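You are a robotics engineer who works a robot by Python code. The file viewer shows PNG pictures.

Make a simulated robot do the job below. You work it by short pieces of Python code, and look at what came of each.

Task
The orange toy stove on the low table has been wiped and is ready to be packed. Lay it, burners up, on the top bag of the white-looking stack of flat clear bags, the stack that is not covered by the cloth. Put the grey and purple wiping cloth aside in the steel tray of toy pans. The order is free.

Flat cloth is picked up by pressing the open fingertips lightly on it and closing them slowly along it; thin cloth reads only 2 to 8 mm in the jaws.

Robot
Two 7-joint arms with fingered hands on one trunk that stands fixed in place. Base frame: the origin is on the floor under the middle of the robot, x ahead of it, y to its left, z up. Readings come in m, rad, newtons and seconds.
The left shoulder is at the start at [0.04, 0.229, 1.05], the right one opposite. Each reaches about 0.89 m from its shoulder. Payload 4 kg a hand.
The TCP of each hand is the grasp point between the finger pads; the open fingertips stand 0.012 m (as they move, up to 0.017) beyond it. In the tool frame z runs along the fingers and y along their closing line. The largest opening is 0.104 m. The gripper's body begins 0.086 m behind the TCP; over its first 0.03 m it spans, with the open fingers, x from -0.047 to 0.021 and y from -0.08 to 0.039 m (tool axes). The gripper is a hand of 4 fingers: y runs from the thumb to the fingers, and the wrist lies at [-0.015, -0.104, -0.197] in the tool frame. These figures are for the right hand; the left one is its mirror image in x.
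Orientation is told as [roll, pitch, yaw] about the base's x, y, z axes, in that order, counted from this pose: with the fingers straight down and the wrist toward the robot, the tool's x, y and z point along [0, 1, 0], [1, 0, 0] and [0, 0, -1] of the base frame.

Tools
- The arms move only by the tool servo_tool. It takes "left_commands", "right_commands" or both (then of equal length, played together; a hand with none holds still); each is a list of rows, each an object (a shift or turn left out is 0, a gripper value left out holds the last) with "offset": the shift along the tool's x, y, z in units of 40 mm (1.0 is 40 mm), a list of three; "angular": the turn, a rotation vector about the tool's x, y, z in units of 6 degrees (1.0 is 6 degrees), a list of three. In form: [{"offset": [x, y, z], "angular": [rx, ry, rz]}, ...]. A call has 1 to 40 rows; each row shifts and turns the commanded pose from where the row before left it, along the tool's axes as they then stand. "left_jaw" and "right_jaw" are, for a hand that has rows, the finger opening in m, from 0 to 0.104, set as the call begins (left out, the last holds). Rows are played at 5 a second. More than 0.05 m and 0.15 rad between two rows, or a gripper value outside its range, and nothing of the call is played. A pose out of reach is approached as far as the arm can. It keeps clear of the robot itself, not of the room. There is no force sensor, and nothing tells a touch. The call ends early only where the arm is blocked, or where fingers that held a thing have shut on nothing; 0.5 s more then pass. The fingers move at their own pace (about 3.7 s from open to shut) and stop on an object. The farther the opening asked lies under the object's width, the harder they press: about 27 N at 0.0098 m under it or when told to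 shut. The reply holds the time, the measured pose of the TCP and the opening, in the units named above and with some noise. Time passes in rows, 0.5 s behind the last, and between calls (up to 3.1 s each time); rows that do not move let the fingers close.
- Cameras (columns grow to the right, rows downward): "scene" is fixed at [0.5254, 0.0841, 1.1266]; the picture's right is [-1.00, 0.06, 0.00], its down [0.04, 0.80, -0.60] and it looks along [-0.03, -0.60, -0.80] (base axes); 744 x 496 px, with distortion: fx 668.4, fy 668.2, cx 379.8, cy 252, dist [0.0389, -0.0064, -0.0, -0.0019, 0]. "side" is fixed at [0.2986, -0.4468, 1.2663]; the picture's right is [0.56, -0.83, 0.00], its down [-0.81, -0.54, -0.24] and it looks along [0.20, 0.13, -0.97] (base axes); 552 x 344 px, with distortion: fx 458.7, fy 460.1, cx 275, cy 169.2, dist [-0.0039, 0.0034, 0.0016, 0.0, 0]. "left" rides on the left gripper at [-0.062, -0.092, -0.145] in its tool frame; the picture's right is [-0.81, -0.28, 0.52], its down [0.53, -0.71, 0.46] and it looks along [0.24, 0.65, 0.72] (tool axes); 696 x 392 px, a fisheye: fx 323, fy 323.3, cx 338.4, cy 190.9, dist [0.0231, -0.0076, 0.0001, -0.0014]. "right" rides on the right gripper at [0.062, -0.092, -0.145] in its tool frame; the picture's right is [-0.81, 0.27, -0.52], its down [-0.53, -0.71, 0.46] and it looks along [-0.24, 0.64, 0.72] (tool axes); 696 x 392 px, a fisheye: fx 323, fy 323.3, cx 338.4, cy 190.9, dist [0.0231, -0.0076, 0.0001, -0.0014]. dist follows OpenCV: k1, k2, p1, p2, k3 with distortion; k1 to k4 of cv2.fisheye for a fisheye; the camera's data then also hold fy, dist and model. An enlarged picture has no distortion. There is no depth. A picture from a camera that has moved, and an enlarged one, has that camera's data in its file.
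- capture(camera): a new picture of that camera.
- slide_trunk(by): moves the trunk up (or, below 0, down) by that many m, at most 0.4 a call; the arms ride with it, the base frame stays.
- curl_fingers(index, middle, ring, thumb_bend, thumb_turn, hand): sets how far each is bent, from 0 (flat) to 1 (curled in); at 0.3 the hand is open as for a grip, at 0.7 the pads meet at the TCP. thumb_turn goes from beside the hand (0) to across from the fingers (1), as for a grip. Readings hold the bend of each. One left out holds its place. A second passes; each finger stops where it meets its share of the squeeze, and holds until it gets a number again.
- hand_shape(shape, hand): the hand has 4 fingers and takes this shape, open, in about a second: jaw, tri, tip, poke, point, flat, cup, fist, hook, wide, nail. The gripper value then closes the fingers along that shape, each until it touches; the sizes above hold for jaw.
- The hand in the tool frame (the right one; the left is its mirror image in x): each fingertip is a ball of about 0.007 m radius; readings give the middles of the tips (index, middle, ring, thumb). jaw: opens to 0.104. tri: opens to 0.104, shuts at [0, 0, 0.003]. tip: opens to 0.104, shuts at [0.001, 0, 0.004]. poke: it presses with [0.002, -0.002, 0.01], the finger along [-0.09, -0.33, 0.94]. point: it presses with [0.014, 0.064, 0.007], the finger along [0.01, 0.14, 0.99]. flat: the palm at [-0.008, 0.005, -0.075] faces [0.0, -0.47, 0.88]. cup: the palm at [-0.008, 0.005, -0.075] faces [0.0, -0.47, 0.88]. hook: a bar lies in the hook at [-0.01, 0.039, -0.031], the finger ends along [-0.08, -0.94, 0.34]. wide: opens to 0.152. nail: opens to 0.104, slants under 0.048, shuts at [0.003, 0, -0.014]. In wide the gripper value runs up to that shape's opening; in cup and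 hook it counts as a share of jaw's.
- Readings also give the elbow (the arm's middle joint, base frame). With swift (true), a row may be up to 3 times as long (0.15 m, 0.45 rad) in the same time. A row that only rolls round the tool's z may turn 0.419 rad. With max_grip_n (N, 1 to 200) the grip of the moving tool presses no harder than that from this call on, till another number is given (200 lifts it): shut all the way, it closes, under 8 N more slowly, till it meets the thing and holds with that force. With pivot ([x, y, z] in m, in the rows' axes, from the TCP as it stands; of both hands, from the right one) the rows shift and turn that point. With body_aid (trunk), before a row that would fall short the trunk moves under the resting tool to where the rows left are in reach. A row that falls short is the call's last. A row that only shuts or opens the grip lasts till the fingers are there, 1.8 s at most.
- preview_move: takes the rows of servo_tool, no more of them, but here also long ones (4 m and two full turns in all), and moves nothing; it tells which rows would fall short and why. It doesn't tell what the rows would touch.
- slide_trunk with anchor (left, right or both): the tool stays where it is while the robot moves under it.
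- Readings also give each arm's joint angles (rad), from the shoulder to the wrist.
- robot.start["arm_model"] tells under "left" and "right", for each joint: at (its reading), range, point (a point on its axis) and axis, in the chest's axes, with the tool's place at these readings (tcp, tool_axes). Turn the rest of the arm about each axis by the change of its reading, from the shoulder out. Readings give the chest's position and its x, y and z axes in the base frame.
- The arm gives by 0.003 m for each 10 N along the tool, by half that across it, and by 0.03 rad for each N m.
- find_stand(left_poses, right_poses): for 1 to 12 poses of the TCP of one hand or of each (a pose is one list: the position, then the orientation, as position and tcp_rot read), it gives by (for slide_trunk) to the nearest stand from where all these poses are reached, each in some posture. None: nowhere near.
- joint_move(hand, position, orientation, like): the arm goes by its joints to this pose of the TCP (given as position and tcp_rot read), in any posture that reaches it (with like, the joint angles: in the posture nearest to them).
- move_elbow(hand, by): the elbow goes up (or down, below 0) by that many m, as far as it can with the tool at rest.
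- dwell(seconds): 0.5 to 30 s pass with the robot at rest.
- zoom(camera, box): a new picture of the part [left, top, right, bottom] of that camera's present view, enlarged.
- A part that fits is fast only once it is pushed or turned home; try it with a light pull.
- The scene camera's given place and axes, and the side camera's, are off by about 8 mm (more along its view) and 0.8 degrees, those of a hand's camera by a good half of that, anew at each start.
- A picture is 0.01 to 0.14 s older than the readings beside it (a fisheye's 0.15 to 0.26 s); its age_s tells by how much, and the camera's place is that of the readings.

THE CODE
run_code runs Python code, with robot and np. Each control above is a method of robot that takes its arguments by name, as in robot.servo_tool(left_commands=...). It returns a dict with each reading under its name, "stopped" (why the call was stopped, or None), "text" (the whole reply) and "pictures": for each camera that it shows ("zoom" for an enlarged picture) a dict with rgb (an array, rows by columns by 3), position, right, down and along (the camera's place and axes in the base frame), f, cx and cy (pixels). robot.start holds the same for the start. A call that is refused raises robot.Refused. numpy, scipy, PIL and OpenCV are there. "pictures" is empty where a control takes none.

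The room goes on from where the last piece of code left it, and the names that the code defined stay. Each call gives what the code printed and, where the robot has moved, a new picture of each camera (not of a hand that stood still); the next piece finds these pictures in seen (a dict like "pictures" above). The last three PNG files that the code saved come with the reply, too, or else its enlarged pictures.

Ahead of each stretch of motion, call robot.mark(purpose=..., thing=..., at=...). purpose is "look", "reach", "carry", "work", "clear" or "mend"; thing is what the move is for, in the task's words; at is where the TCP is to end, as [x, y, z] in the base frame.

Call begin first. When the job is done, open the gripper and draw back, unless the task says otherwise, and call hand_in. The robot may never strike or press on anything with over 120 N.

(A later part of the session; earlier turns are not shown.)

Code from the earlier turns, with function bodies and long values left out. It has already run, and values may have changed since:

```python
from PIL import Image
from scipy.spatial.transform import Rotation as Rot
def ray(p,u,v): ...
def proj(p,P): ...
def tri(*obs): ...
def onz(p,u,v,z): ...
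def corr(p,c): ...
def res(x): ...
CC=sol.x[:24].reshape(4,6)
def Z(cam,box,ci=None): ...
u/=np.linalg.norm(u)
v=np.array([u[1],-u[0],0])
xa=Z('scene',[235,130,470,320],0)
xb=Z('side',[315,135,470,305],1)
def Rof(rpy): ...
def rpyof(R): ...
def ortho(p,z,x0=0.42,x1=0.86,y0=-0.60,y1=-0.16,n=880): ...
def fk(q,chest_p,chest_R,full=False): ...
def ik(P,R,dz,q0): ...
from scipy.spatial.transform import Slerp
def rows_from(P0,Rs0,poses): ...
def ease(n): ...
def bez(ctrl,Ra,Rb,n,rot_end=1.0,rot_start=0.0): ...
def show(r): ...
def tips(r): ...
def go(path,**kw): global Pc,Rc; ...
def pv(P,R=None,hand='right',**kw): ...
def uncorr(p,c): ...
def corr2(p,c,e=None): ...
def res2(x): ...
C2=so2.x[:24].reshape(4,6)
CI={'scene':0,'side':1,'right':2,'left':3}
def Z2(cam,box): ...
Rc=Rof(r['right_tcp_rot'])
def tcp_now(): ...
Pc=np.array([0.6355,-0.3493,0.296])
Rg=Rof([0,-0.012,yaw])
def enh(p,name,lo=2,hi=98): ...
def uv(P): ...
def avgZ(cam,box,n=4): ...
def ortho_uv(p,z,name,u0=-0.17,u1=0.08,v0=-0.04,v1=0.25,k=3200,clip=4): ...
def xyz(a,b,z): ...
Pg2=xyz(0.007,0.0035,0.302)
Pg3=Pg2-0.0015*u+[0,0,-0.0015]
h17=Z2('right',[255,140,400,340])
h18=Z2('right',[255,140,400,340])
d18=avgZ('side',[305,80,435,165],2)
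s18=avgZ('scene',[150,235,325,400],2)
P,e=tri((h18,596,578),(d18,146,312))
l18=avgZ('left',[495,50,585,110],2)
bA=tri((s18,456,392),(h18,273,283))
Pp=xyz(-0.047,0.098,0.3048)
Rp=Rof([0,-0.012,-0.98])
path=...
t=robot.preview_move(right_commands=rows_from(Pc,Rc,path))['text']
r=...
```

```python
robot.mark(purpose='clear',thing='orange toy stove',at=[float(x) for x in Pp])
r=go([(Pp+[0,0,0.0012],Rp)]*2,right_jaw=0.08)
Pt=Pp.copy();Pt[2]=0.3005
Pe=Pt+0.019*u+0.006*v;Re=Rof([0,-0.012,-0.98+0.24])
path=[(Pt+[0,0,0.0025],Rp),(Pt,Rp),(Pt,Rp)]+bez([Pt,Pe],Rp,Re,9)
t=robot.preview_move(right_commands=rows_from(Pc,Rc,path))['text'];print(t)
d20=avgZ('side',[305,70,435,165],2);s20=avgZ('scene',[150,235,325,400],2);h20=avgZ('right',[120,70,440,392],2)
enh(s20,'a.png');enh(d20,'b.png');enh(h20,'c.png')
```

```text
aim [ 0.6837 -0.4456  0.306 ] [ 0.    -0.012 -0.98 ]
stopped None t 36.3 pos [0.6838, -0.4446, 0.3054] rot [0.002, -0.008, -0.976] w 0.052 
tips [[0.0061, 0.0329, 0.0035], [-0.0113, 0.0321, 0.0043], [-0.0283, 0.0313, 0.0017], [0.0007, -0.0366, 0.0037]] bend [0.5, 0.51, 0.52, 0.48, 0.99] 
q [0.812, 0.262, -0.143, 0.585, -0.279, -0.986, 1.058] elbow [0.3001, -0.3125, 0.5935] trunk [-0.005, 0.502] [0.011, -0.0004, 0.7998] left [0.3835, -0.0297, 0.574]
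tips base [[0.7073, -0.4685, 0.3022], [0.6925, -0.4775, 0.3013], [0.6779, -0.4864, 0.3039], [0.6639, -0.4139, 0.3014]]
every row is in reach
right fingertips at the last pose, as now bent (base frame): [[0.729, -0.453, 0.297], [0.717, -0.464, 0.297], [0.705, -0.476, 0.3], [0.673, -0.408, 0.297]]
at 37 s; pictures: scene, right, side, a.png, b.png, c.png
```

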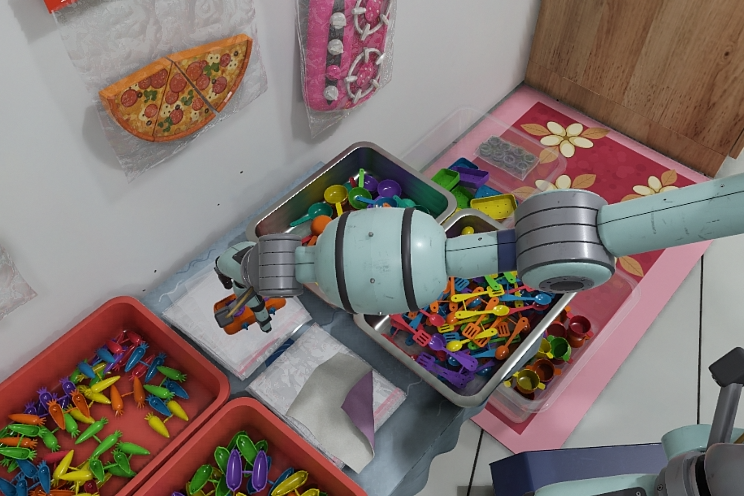

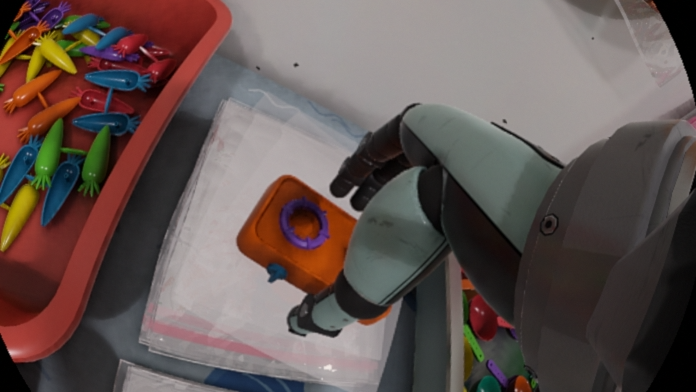

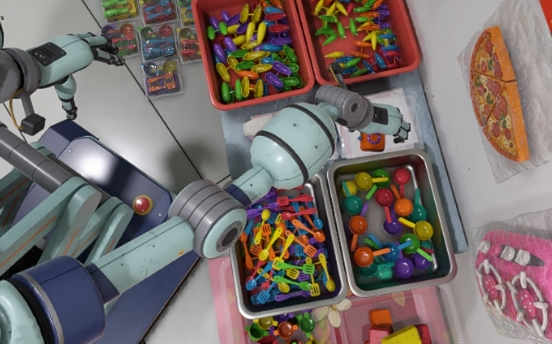

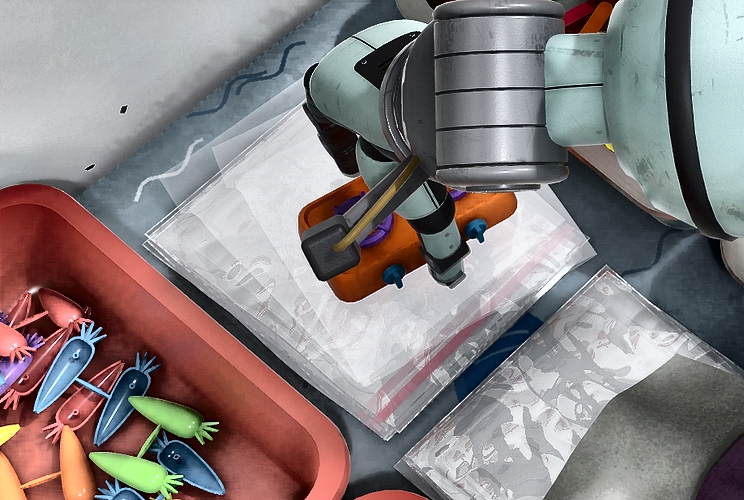

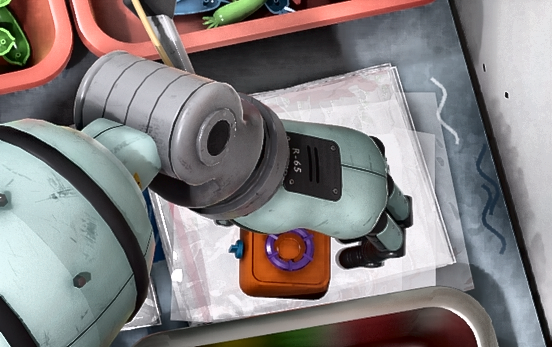

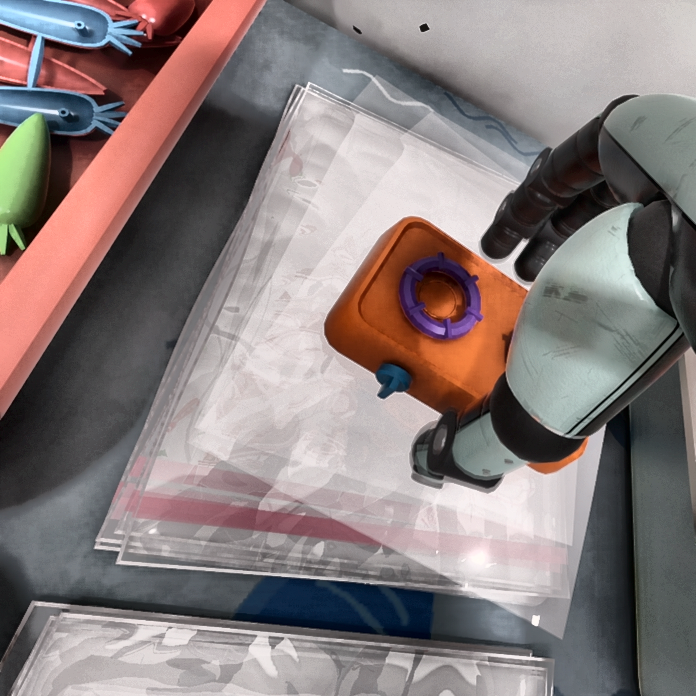

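```python
robot.mark(purpose='mend',thing='top bag of the white-looking stack',at=[float(x) for x in Pe])
r=go(path)
d21=avgZ('side',[305,70,435,165],2);s21=avgZ('scene',[145,235,325,400],2);h21=avgZ('right',[120,70,440,392],2)
enh(s21,'a.png');enh(d21,'b.png');enh(h21,'c.png')
```

```text
aim [ 0.6998 -0.4338  0.3005] [ 0.    -0.012 -0.74 ]
stopped None t 39.6 pos [0.7006, -0.4337, 0.3034] rot [-0.006, -0.014, -0.743] w 0.0663 
tips [[0.0058, 0.039, 0.0043], [-0.011, 0.0382, 0.002], [-0.0272, 0.0338, 0.0], [-0.0009, -0.0425, 0.0025]] bend [0.45, 0.46, 0.5, 0.44, 1.0] 
q [0.845, 0.265, -0.147, 0.508, -0.183, -0.827, 0.81] elbow [0.3082, -0.3162, 0.6041] trunk [-0.005, 0.502] [0.0105, -0.0002, 0.7998] left [0.3832, -0.0295, 0.5742]
tips base [[0.7333, -0.4559, 0.2996], [0.7213, -0.4677, 0.302], [0.7071, -0.4766, 0.304], [0.6687, -0.4056, 0.3003]]
at 40 s; pictures: scene, right, side, a.png, b.png, c.png
```

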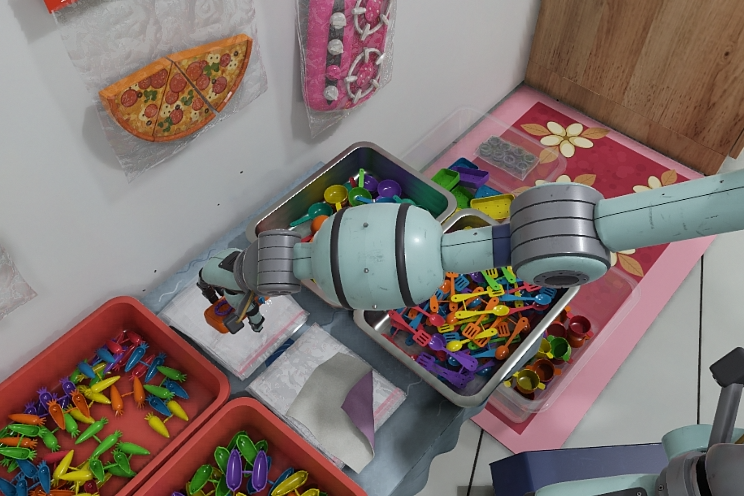

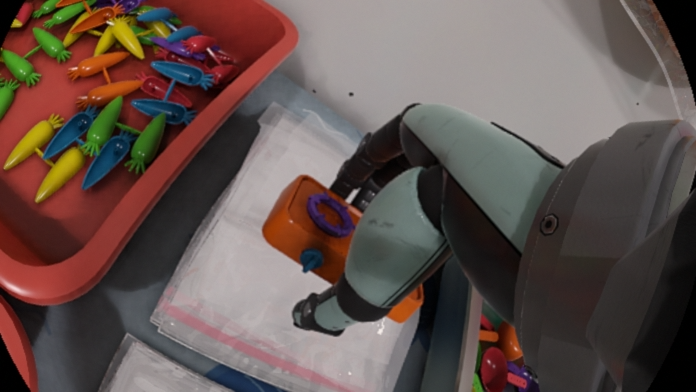

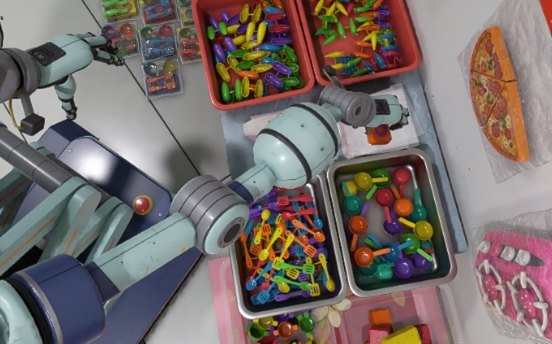

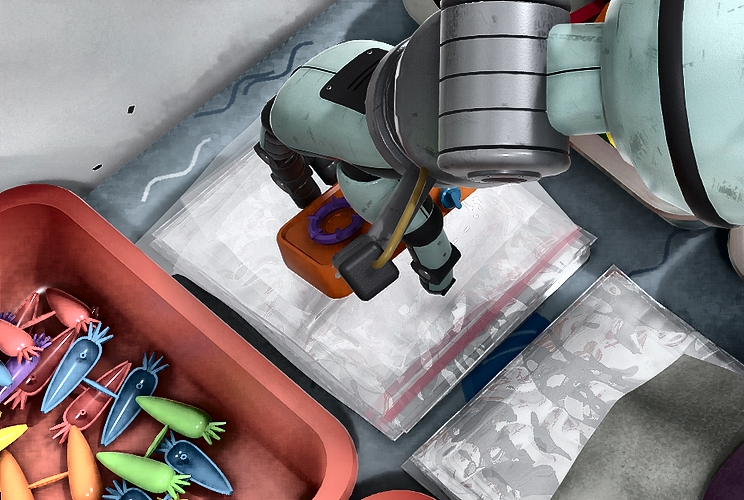

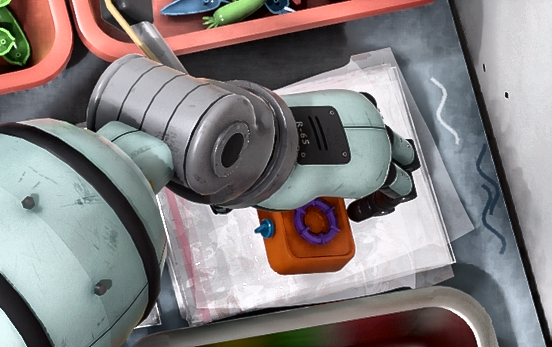

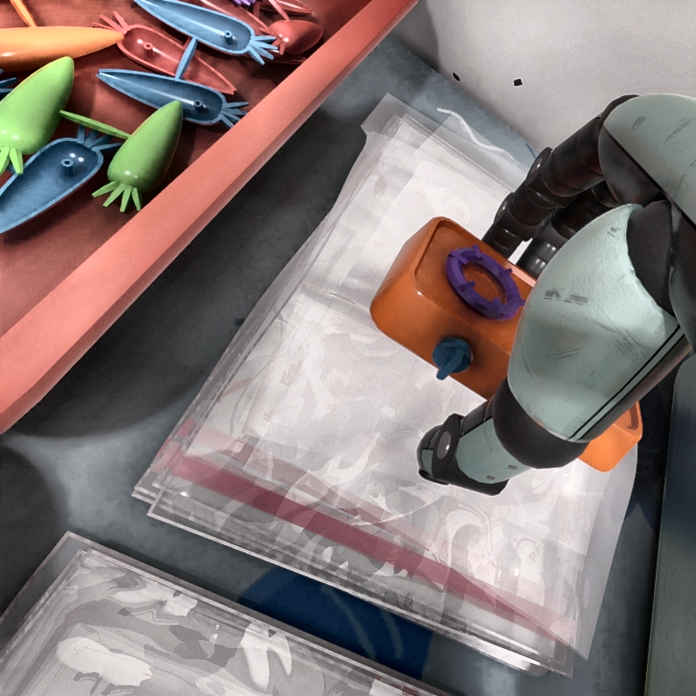

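```python
Pu=Pe+[0,0,0.035]
robot.mark(purpose='clear',thing='orange toy stove',at=[float(x) for x in Pu])
r=go([(Pe+[0,0,dz],Re) for dz in(0.001,0.002,0.003,0.0045,0.007,0.012,0.02,0.029,0.035)],right_jaw=0.086)
d22=avgZ('side',[305,70,435,165],2);s22=avgZ('scene',[145,235,325,400],2);h22=avgZ('right',[120,70,440,392],2)
enh(s22,'a.png');enh(d22,'b.png');enh(h22,'c.png')
```

```text
aim [ 0.6998 -0.4338  0.3355] [ 0.    -0.012 -0.74 ]
stopped None t 43.0 pos [0.6995, -0.4342, 0.3353] rot [-0.004, -0.013, -0.743] w 0.0876 
tips [[0.0063, 0.049, 0.0042], [-0.0112, 0.0499, 0.004], [-0.0268, 0.0502, 0.0], [0.0001, -0.0514, 0.0031]] bend [0.37, 0.37, 0.37, 0.36, 0.98] 
q [0.777, 0.288, -0.122, 0.742, -0.145, -0.988, 0.757] elbow [0.2939, -0.3223, 0.5855] trunk [-0.005, 0.502] [0.011, -0.0004, 0.7998] left [0.3835, -0.0297, 0.574]
tips base [[0.7399, -0.4628, 0.3317], [0.7287, -0.4762, 0.332], [0.7183, -0.4879, 0.3361], [0.6617, -0.3994, 0.3315]]
at 43 s; pictures: scene, right, side, a.png, b.png, c.png
```

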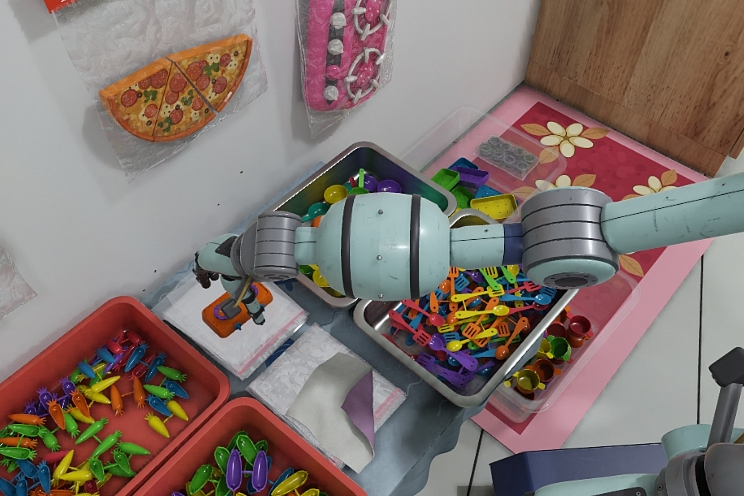

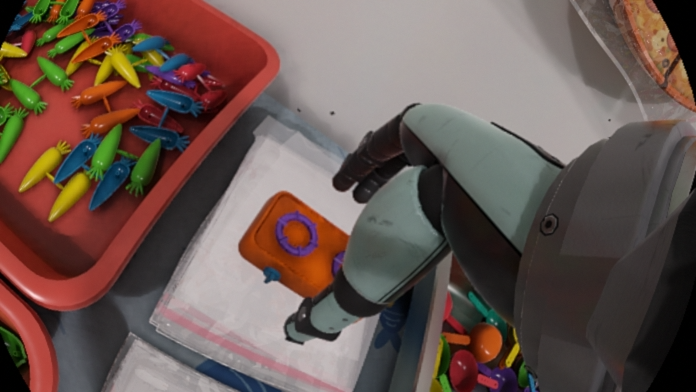

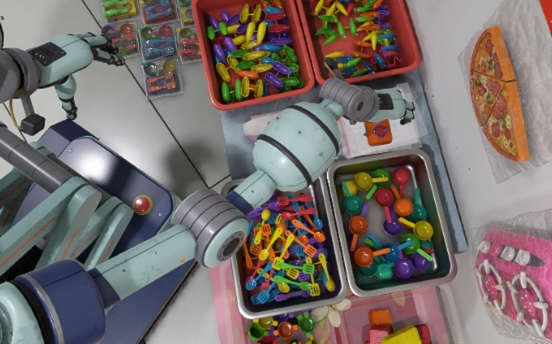

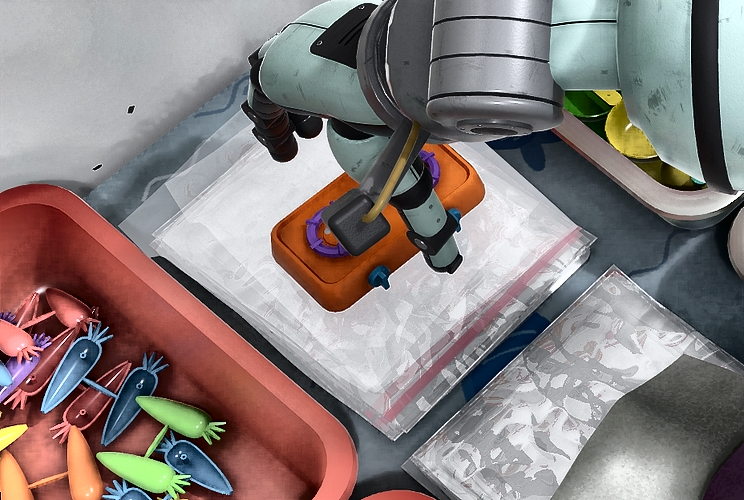

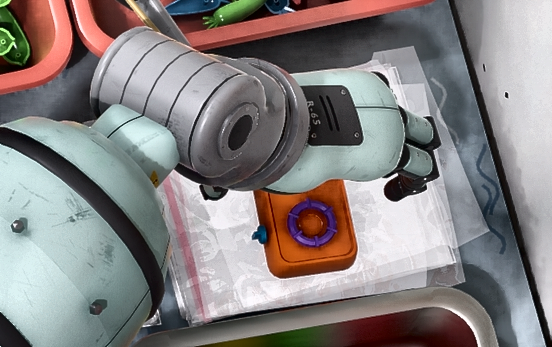

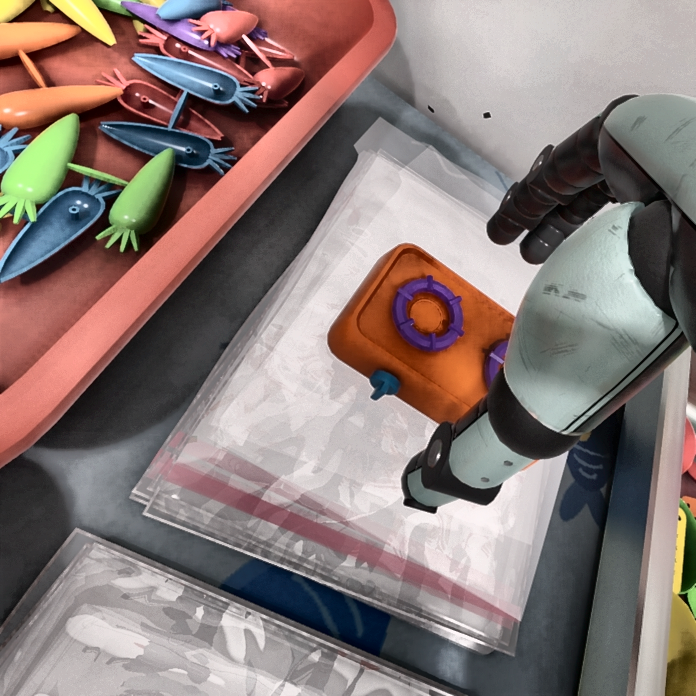

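```python
s23=avgZ('scene',[240,315,415,480],2)
ortho_uv(s23,.287,'a.png',-0.11,0.11,-0.21,0.03,3200,0)
Rk=Rof([0,-0.012,-0.68]);Pk=xyz(0.017,-0.102,0.2975)
Ph=Pk+[0,0,0.02]
path=bez([Pc,Pc+[0,0,0.012]-0.02*v,Ph+[0,0,0.04]+0.03*v,Ph+[0,0,0.03],Ph],Rc,Rk,9)
print(Pk,[uv(p[0]).tolist() for p in path])
print(robot.preview_move(right_commands=rows_from(Pc,Rc,path+[(Pk,Rk)]))['text'])
```

```text
[ 0.55987647 -0.27606153  0.2975    ] [[-0.0261, 0.091, 0.3397], [-0.0213, 0.0694, 0.3433], [-0.0148, 0.0419, 0.3462], [-0.0072, 0.0108, 0.3482], [0.0006, -0.0215, 0.3488], [0.0078, -0.0528, 0.3473], [0.0136, -0.0801, 0.3423], [0.0167, -0.0985, 0.3307], [0.017, -0.102, 0.3175]]
every row is in reach
right fingertips at the last pose, as now bent (base frame): [[0.602, -0.303, 0.294], [0.592, -0.316, 0.294], [0.582, -0.329, 0.298], [0.52, -0.244, 0.294]]
at 43 s; pictures: scene, side, a.png
```

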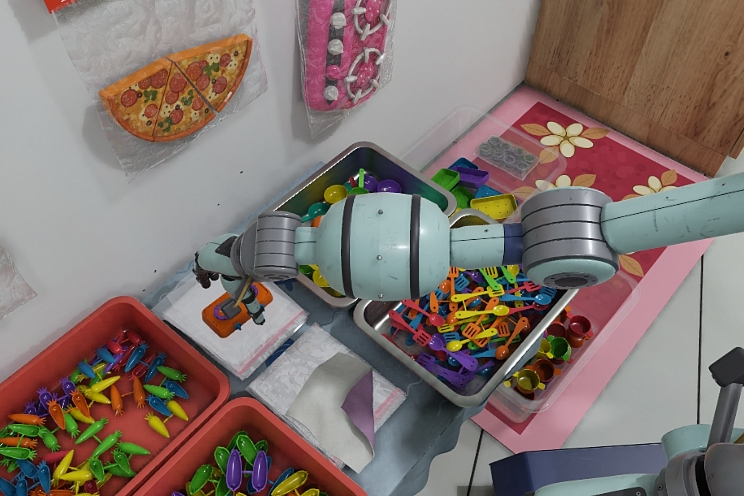

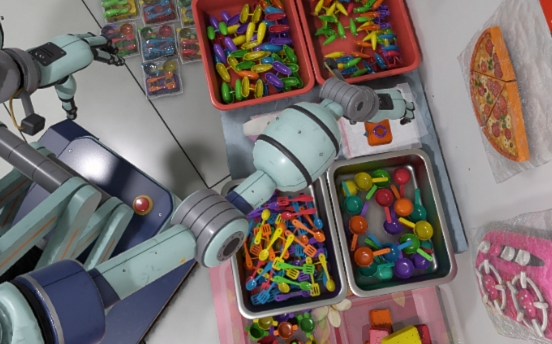

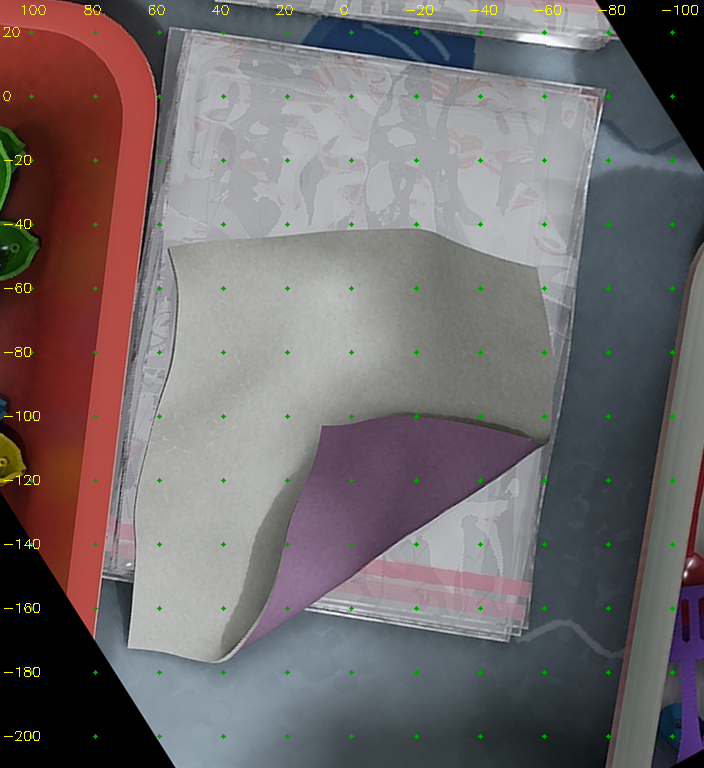

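```python
Rk=Rof([0,-0.005,-0.85]);Pk=xyz(0.024,-0.099,0.2975)
Ph=Pk+[0,0,0.006]
path=bez([Pc,Pc+[0,0,0.012]-0.02*v,Ph+[0,0,0.05]+0.02*v,Ph+[0,0,0.045],Ph],Rc,Rk,11,rot_end=0.8)+[(Pk+[0,0,0.002],Rk),(Pk,Rk)]
t=robot.preview_move(right_commands=rows_from(Pc,Rc,path))['text'];print(t)
if t.startswith('every'):
    robot.mark(purpose='reach',thing='grey and purple wiping cloth',at=[float(x) for x in Pk])
    r=go(path,right_jaw=0.064,max_grip_n=20);print([uv(t).tolist() for t in tips(r)])
    d24=avgZ('side',[315,70,440,165],2);s24=avgZ('scene',[145,235,325,400],2);h24=avgZ('right',[170,120,440,392],1)
    ortho_uv(s24,.29,'a.png');ortho_uv(d24,.29,'b.png');Image.fromarray(h24['rgb']).save('c.png')
```

```text
every row is in reach
right fingertips at the last pose, as now bent (base frame): [[0.603, -0.305, 0.294], [0.591, -0.317, 0.294], [0.579, -0.328, 0.298], [0.533, -0.234, 0.294]]
aim [ 0.5664 -0.2722  0.2975] [ 0.    -0.005 -0.85 ]
stopped None t 45.8 pos [0.5665, -0.272, 0.299] rot [0.004, -0.006, -0.844] w 0.0651 
tips [[0.0062, 0.0391, 0.0041], [-0.0108, 0.0392, 0.0042], [-0.028, 0.0394, -0.0003], [0.0003, -0.0408, 0.0033]] bend [0.46, 0.45, 0.45, 0.44, 0.99] 
q [0.323, 0.22, -0.349, 1.47, -0.29, -1.424, 1.171] elbow [0.1752, -0.2945, 0.4902] trunk [-0.005, 0.502] [0.0107, -0.0003, 0.7994] left [0.3833, -0.0297, 0.5741]
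tips base [[0.5971, -0.2971, 0.2952], [0.5845, -0.3085, 0.295], [0.5718, -0.32, 0.2994], [0.5396, -0.2413, 0.2955]]
[[0.022, -0.0595, 0.2952], [0.0053, -0.063, 0.295], [-0.0115, -0.0665, 0.2994], [0.0331, -0.1388, 0.2955]]
at 46 s; pictures: scene, right, side, a.png, b.png, c.png
```

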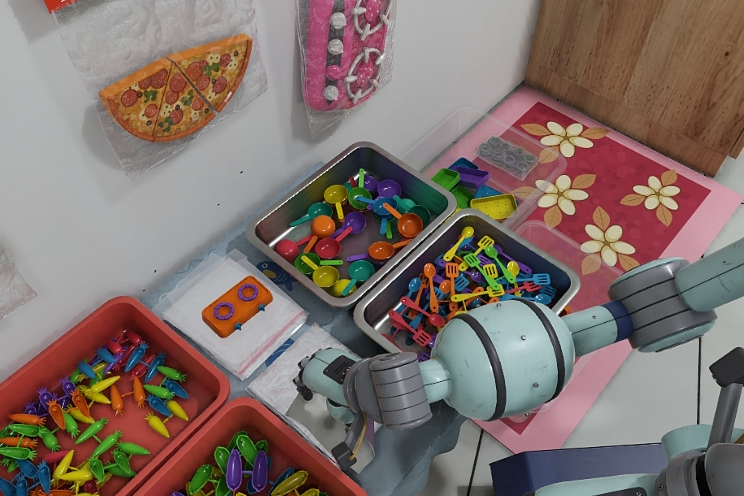

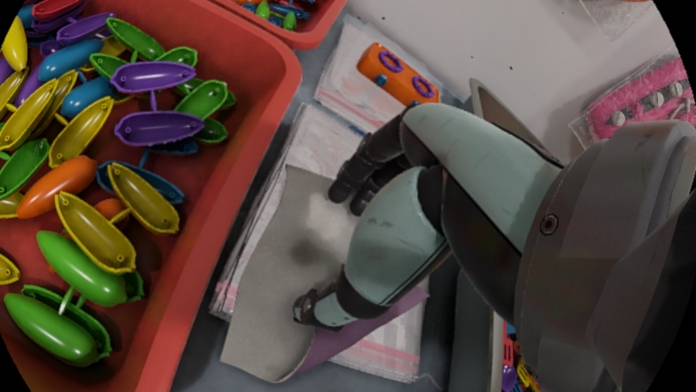

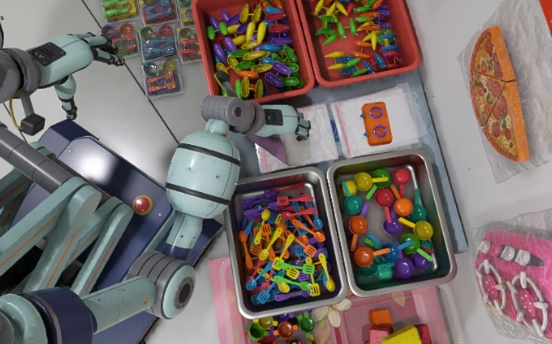

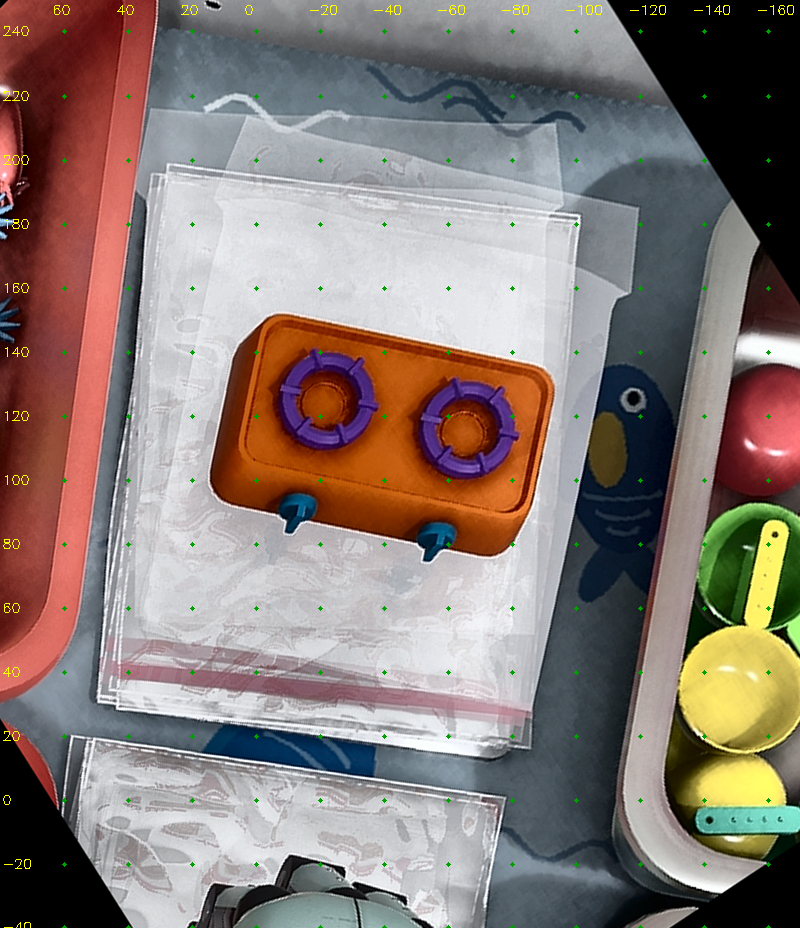

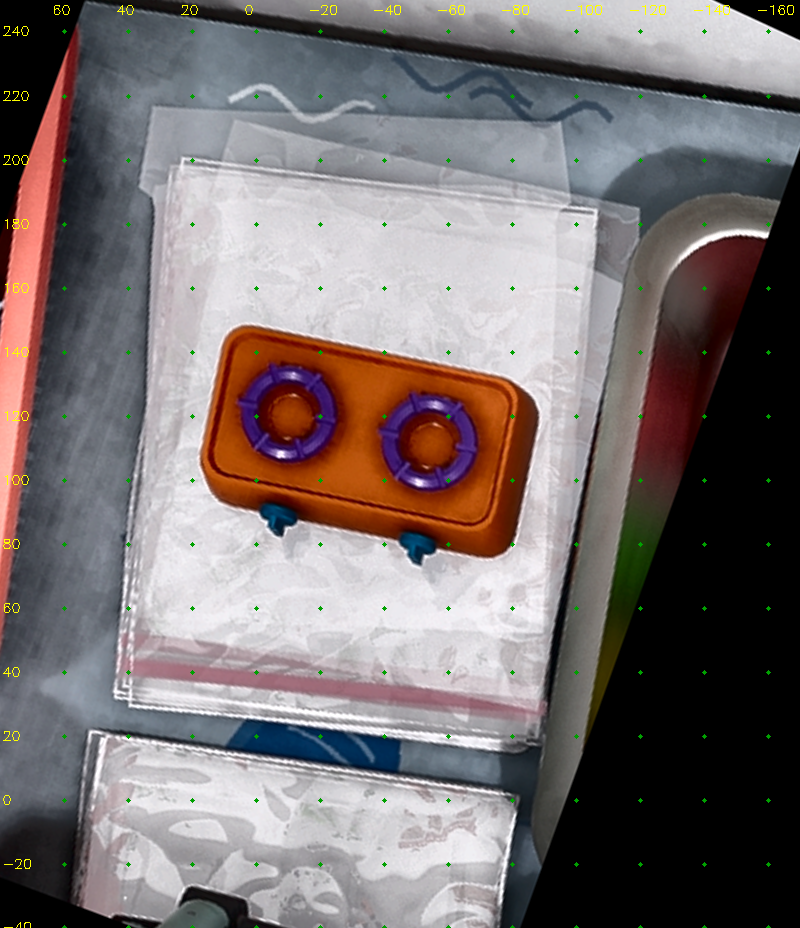

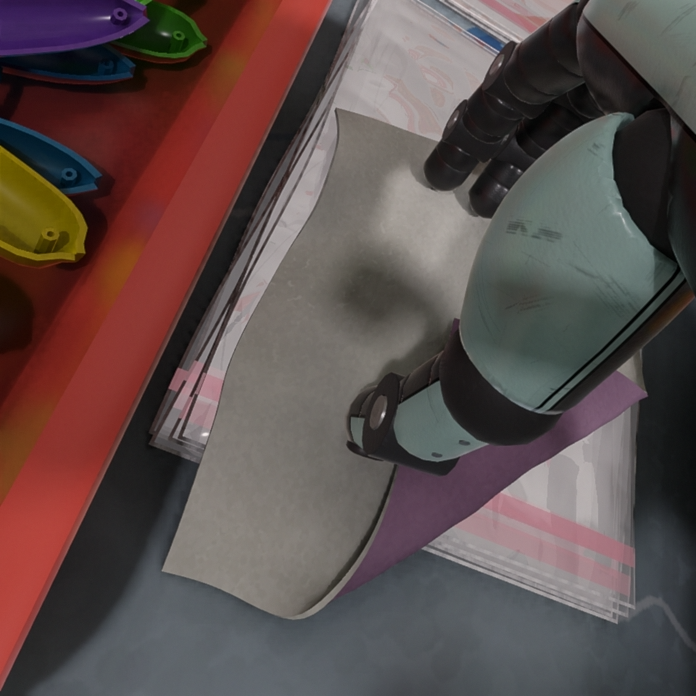

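```python
Pk2=Pk+[0,0,-0.0006]
r=go([(Pk2,Rk)]*11,right_jaw=0.0,max_grip_n=20)
d25=Z2('side',[230,85,345,180]);h25=Z2('right',[170,120,440,392]);s25=Z2('scene',[255,335,415,485])
```

```text
aim [ 0.5664 -0.2722  0.2969] [ 0.    -0.005 -0.85 ]
stopped None t 50.8 pos [0.5677, -0.2722, 0.3007] rot [0.004, -0.008, -0.844] w 0.0 
tips [[0.0065, 0.0009, 0.0041], [-0.0085, 0.0007, 0.0047], [-0.0267, -0.001, 0.0004], [0.0, -0.0108, 0.0038]] bend [0.7, 0.71, 0.72, 0.7, 1.0] 
q [0.325, 0.22, -0.349, 1.471, -0.291, -1.426, 1.171] elbow [0.1752, -0.2945, 0.4902] trunk [-0.005, 0.502] [0.0105, -0.0002, 0.7993] left [0.3832, -0.0296, 0.5742]
tips base [[0.5732, -0.2686, 0.2966], [0.5619, -0.2784, 0.296], [0.5471, -0.2892, 0.3002], [0.5606, -0.2641, 0.2968]]
at 51 s; pictures: scene, right, side, 237_zoom.png, 238_zoom.png, 239_zoom.png
```

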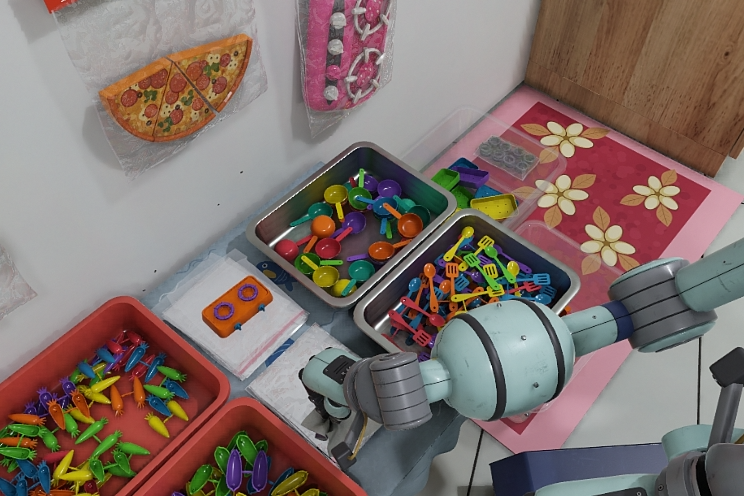

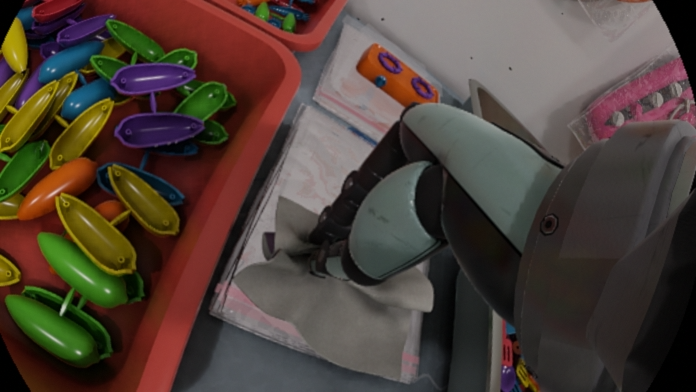

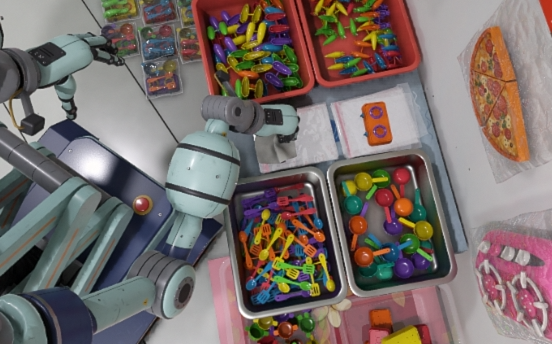

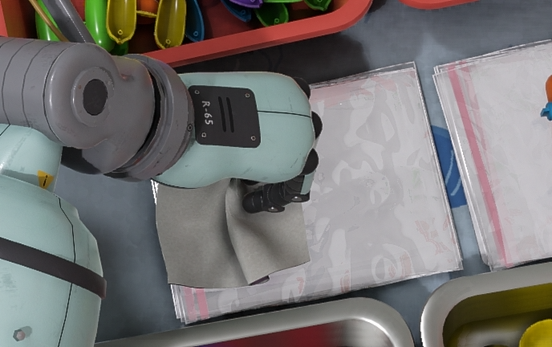

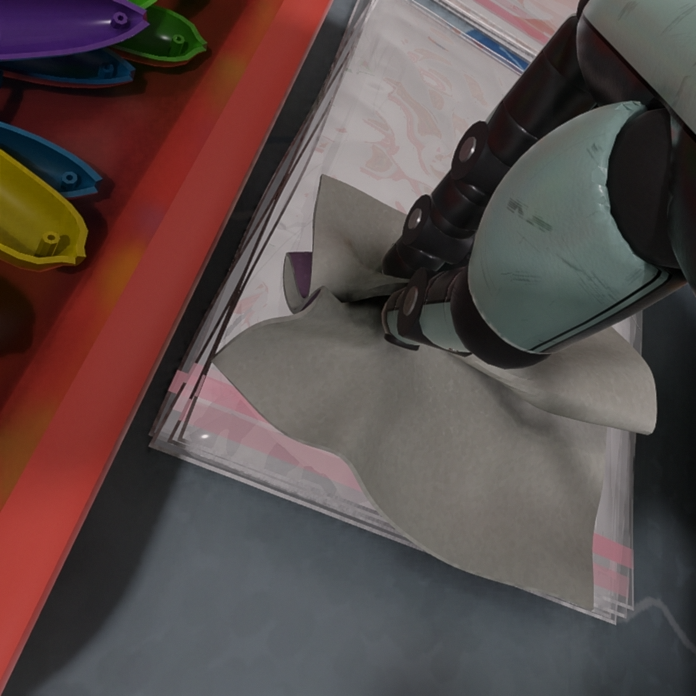

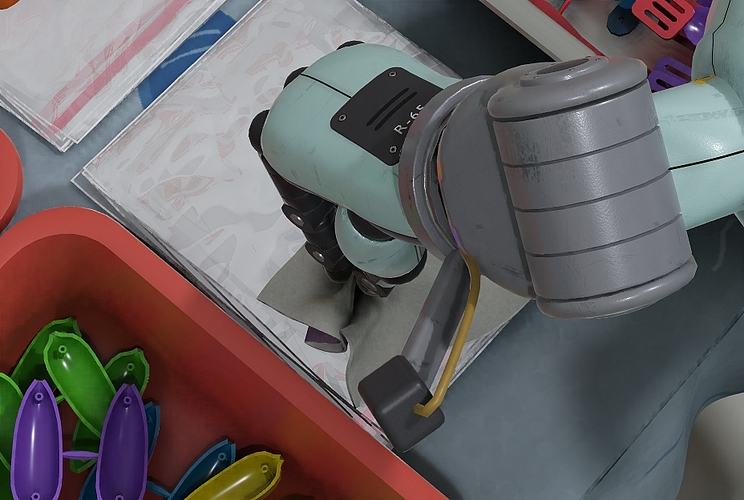

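```python
Ptray=np.array([0.535,-0.567,0.345])
robot.mark(purpose='carry',thing='grey and purple wiping cloth',at=[float(x) for x in Ptray])
Pl=Pk2+[0,0,0.125]-0.012*u
r=go(bez([Pc,Pc+[0,0,0.09],Pl],Rk,Rk,8))
d26=Z2('side',[215,55,345,180]);h26=Z2('right',[170,120,470,392]);s26=Z2('scene',[235,305,415,485])
```

```text
aim [ 0.5594 -0.2819  0.4219] [ 0.    -0.005 -0.85 ]
stopped None t 52.8 pos [0.5594, -0.2823, 0.4219] rot [0.004, -0.006, -0.844] w 0.0 
tips [[0.0065, 0.0009, 0.0041], [-0.0085, 0.0007, 0.0047], [-0.0267, -0.001, 0.0004], [0.0, -0.0108, 0.0038]] bend [0.7, 0.71, 0.72, 0.7, 1.0] 
q [0.389, 0.267, -0.293, 1.778, -0.223, -1.751, 1.016] elbow [0.1938, -0.3104, 0.5017] trunk [-0.005, 0.502] [0.0109, -0.0004, 0.7994] left [0.3835, -0.0297, 0.574]
tips base [[0.5649, -0.2787, 0.4178], [0.5535, -0.2885, 0.4172], [0.5388, -0.2993, 0.4214], [0.5523, -0.2742, 0.418]]
at 53 s; pictures: scene, right, side, 242_zoom.png, 243_zoom.png, 244_zoom.png
```

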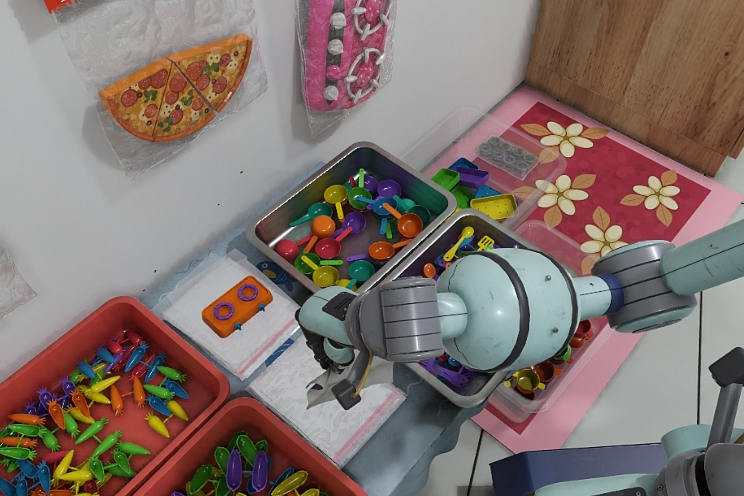

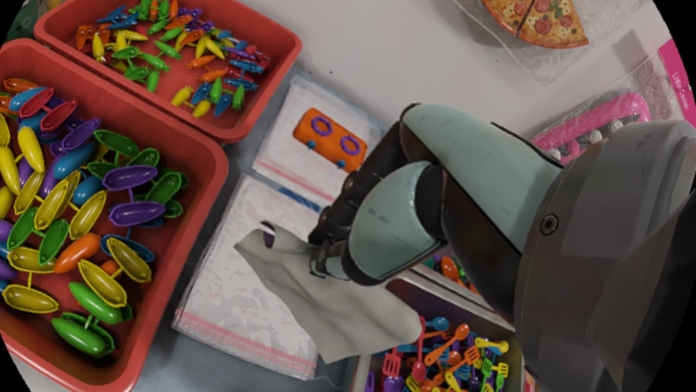

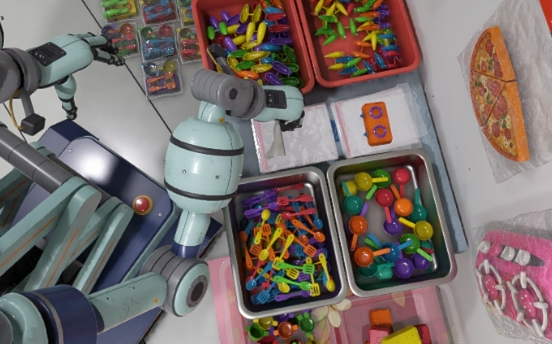

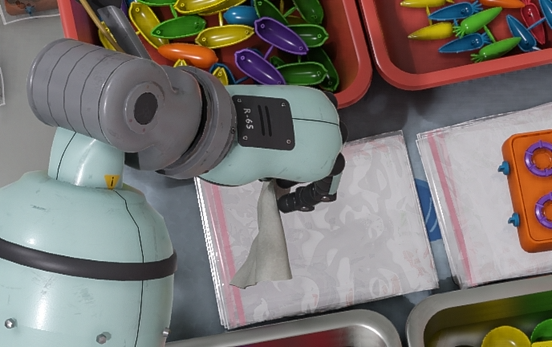

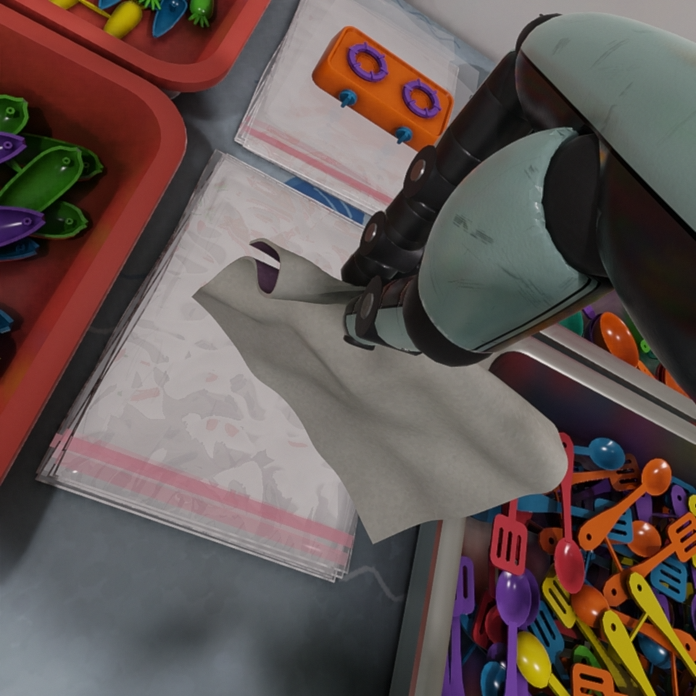

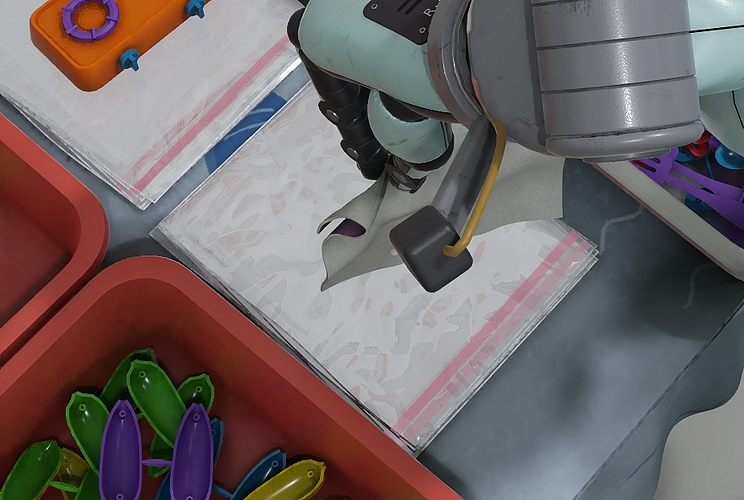

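```python
Pn=np.array(r['right_position']);Rn=Rof(r['right_tcp_rot'])
for n,o in {'low corner':[(h26,373,543),(s26,562,217),(d26,230,283)],'left corner':[(h26,192,295),(s26,322,292)],'ridge end':[(h26,566,462),(d26,277,280)]}.items():
    P,e=tri(*o);print(n,P,e,(Rn.T@(P-Pn)).round(3))
S2={k:corr2(robot.start['pictures'][k],C2[CI[k]]) for k in CI}
xan=corr2(uncorr(xa,CC[0]),C2[0]);xbn=corr2(uncorr(xb,CC[1]),C2[1])
cor=[onz(xan,*p,0.326) for p in((115,265),(398,43),(623,190),(342,440))];print(np.array(cor),np.mean(cor,0))
cor2=[onz(xbn,*p,0.326) for p in((160,70),(336,45),(392,283),(204,312))];print(np.array(cor2),np.mean(cor2,0))
print(tri((xan,458,200),(xbn,268,239)),tri((xan,375,243),(xbn,275,187)))
l26=Z2('left',[470,0,660,200])
```

```text
low corner [ 0.4842 -0.2867  0.3411] [0.0006, 0.0002, 0.0007] [-0.059 -0.047  0.08 ]
left corner [ 0.5938 -0.2551  0.3456] [0.0001, 0.0001] [0.043 0.002 0.076]
ridge end [ 0.4882 -0.3247  0.4146] [0.0018, 0.0018] [-0.081 -0.016  0.007]
[[ 0.6751 -0.5595  0.326 ]
 [ 0.502  -0.7301  0.326 ]
 [ 0.3733 -0.5971  0.326 ]
 [ 0.5471 -0.4304  0.326 ]] [ 0.524375 -0.579275  0.326   ]
[[ 0.5519 -0.426   0.326 ]
 [ 0.6768 -0.5627  0.326 ]
 [ 0.4984 -0.7285  0.326 ]
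 [ 0.3718 -0.5909  0.326 ]] [ 0.524725 -0.577025  0.326   ]
(array([ 0.4708, -0.6096,  0.309 ]), [0.001, 0.001]) (array([ 0.5228, -0.5907,  0.295 ]), [0.0008, 0.0008])
at 53 s; pictures: 246_zoom.png
```

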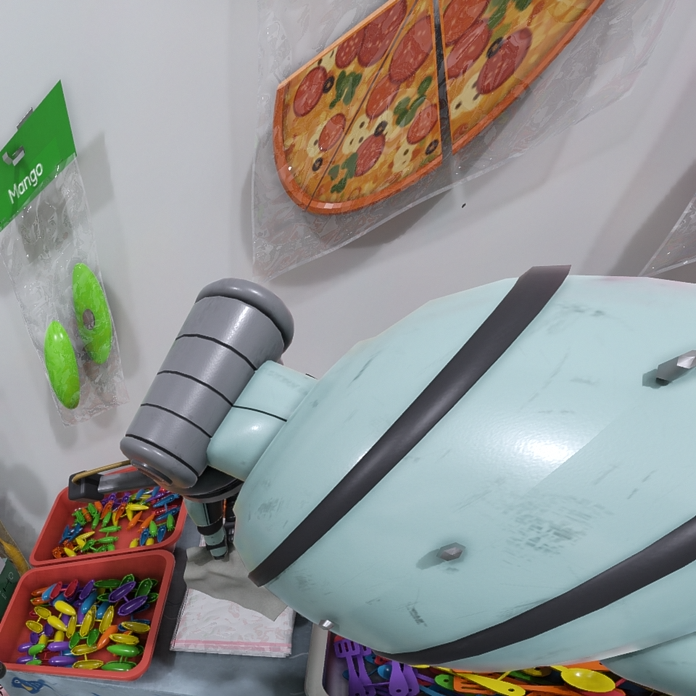

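```python
Rt=Rof([0,-0.005,-0.80]);tx,ty=Rt[:,0],Rt[:,1]
Ct=np.array([0.5246,-0.578,0])+0.02*tx
def tp(y,z):
    P=Ct+y*ty;P[2]=z;return P
Ptray=tp(0.028,0.333)
from scipy.interpolate import CubicSpline
way=np.array([Pc,0.7*Pc+0.3*tp(-.03,0.475),0.3*Pc+0.7*tp(-.03,0.445),tp(-.024,0.412)+0.018*tx,tp(-.013,0.378),tp(0.008,0.352),Ptray])
dd=np.r_[0,np.cumsum(np.linalg.norm(np.diff(way,axis=0),axis=1))];sp=CubicSpline(dd,way,bc_type='natural')
steps=np.array([10,20,28,33,35,35,35,33,30,26,22,18,15,13,12,11,10,9,7,4.]);ss=np.cumsum(steps)/steps.sum()*dd[-1]
sl=Slerp([0,1],Rot.from_matrix([Rc,Rt]))
path=[(sp(x),sl(min(1,x/dd[3])).as_matrix()) for x in ss]
print(dd[-1],np.array([p[0] for p in path]).round(3))
t=robot.preview_move(right_commands=rows_from(Pc,Rc,path))['text'];print(t)
if t.startswith('every'):
    robot.mark(purpose='carry',thing='grey and purple wiping cloth',at=[float(x) for x in Ptray])
    r=go(path)
    d27=Z2('side',[315,135,470,305]);h27=Z2('right',[120,100,470,392]);s27=Z2('scene',[235,130,470,320])
```

```text
0.3621702971145229 [[ 0.558 -0.291  0.424]
 [ 0.556 -0.308  0.428]
 [ 0.552 -0.332  0.433]
 [ 0.547 -0.36   0.438]
 [ 0.54  -0.391  0.441]
 [ 0.534 -0.421  0.441]
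 [ 0.53  -0.452  0.439]
 [ 0.532 -0.483  0.435]
 [ 0.535 -0.51   0.428]
 [ 0.536 -0.529  0.417]
 [ 0.533 -0.542  0.402]
 [ 0.53  -0.55   0.388]
 [ 0.53  -0.556  0.376]
 [ 0.534 -0.561  0.367]
 [ 0.54  -0.566  0.359]
 [ 0.545 -0.57   0.351]
 [ 0.55  -0.575  0.345]
 [ 0.554 -0.579  0.34 ]
 [ 0.557 -0.582  0.335]
 [ 0.558 -0.584  0.333]]
every row is in reach
right fingertips at the last pose, as now bent (base frame): [[0.565, -0.58, 0.329], [0.554, -0.591, 0.329], [0.539, -0.603, 0.332], [0.551, -0.577, 0.329]]
aim [ 0.5585 -0.5842  0.333 ] [ 0.    -0.005 -0.8  ]
stopped None t 57.7 pos [0.5582, -0.5855, 0.3334] rot [0.001, -0.008, -0.794] w 0.0 
tips [[0.0065, 0.0009, 0.0041], [-0.0085, 0.0007, 0.0047], [-0.0267, -0.001, 0.0004], [0.0, -0.0108, 0.0038]] bend [0.7, 0.71, 0.72, 0.7, 1.0] 
q [0.346, 0.595, 0.066, 1.196, 0.168, -1.065, 0.623] elbow [0.1631, -0.4228, 0.5434] trunk [-0.005, 0.502] [0.0105, -0.0004, 0.8004] left [0.3835, -0.0297, 0.5739]
tips base [[0.5635, -0.5816, 0.3293], [0.5527, -0.592, 0.3287], [0.5385, -0.6035, 0.333], [0.5507, -0.5778, 0.3295]]
at 58 s; pictures: scene, right, side, 249_zoom.png, 250_zoom.png, 251_zoom.png
```

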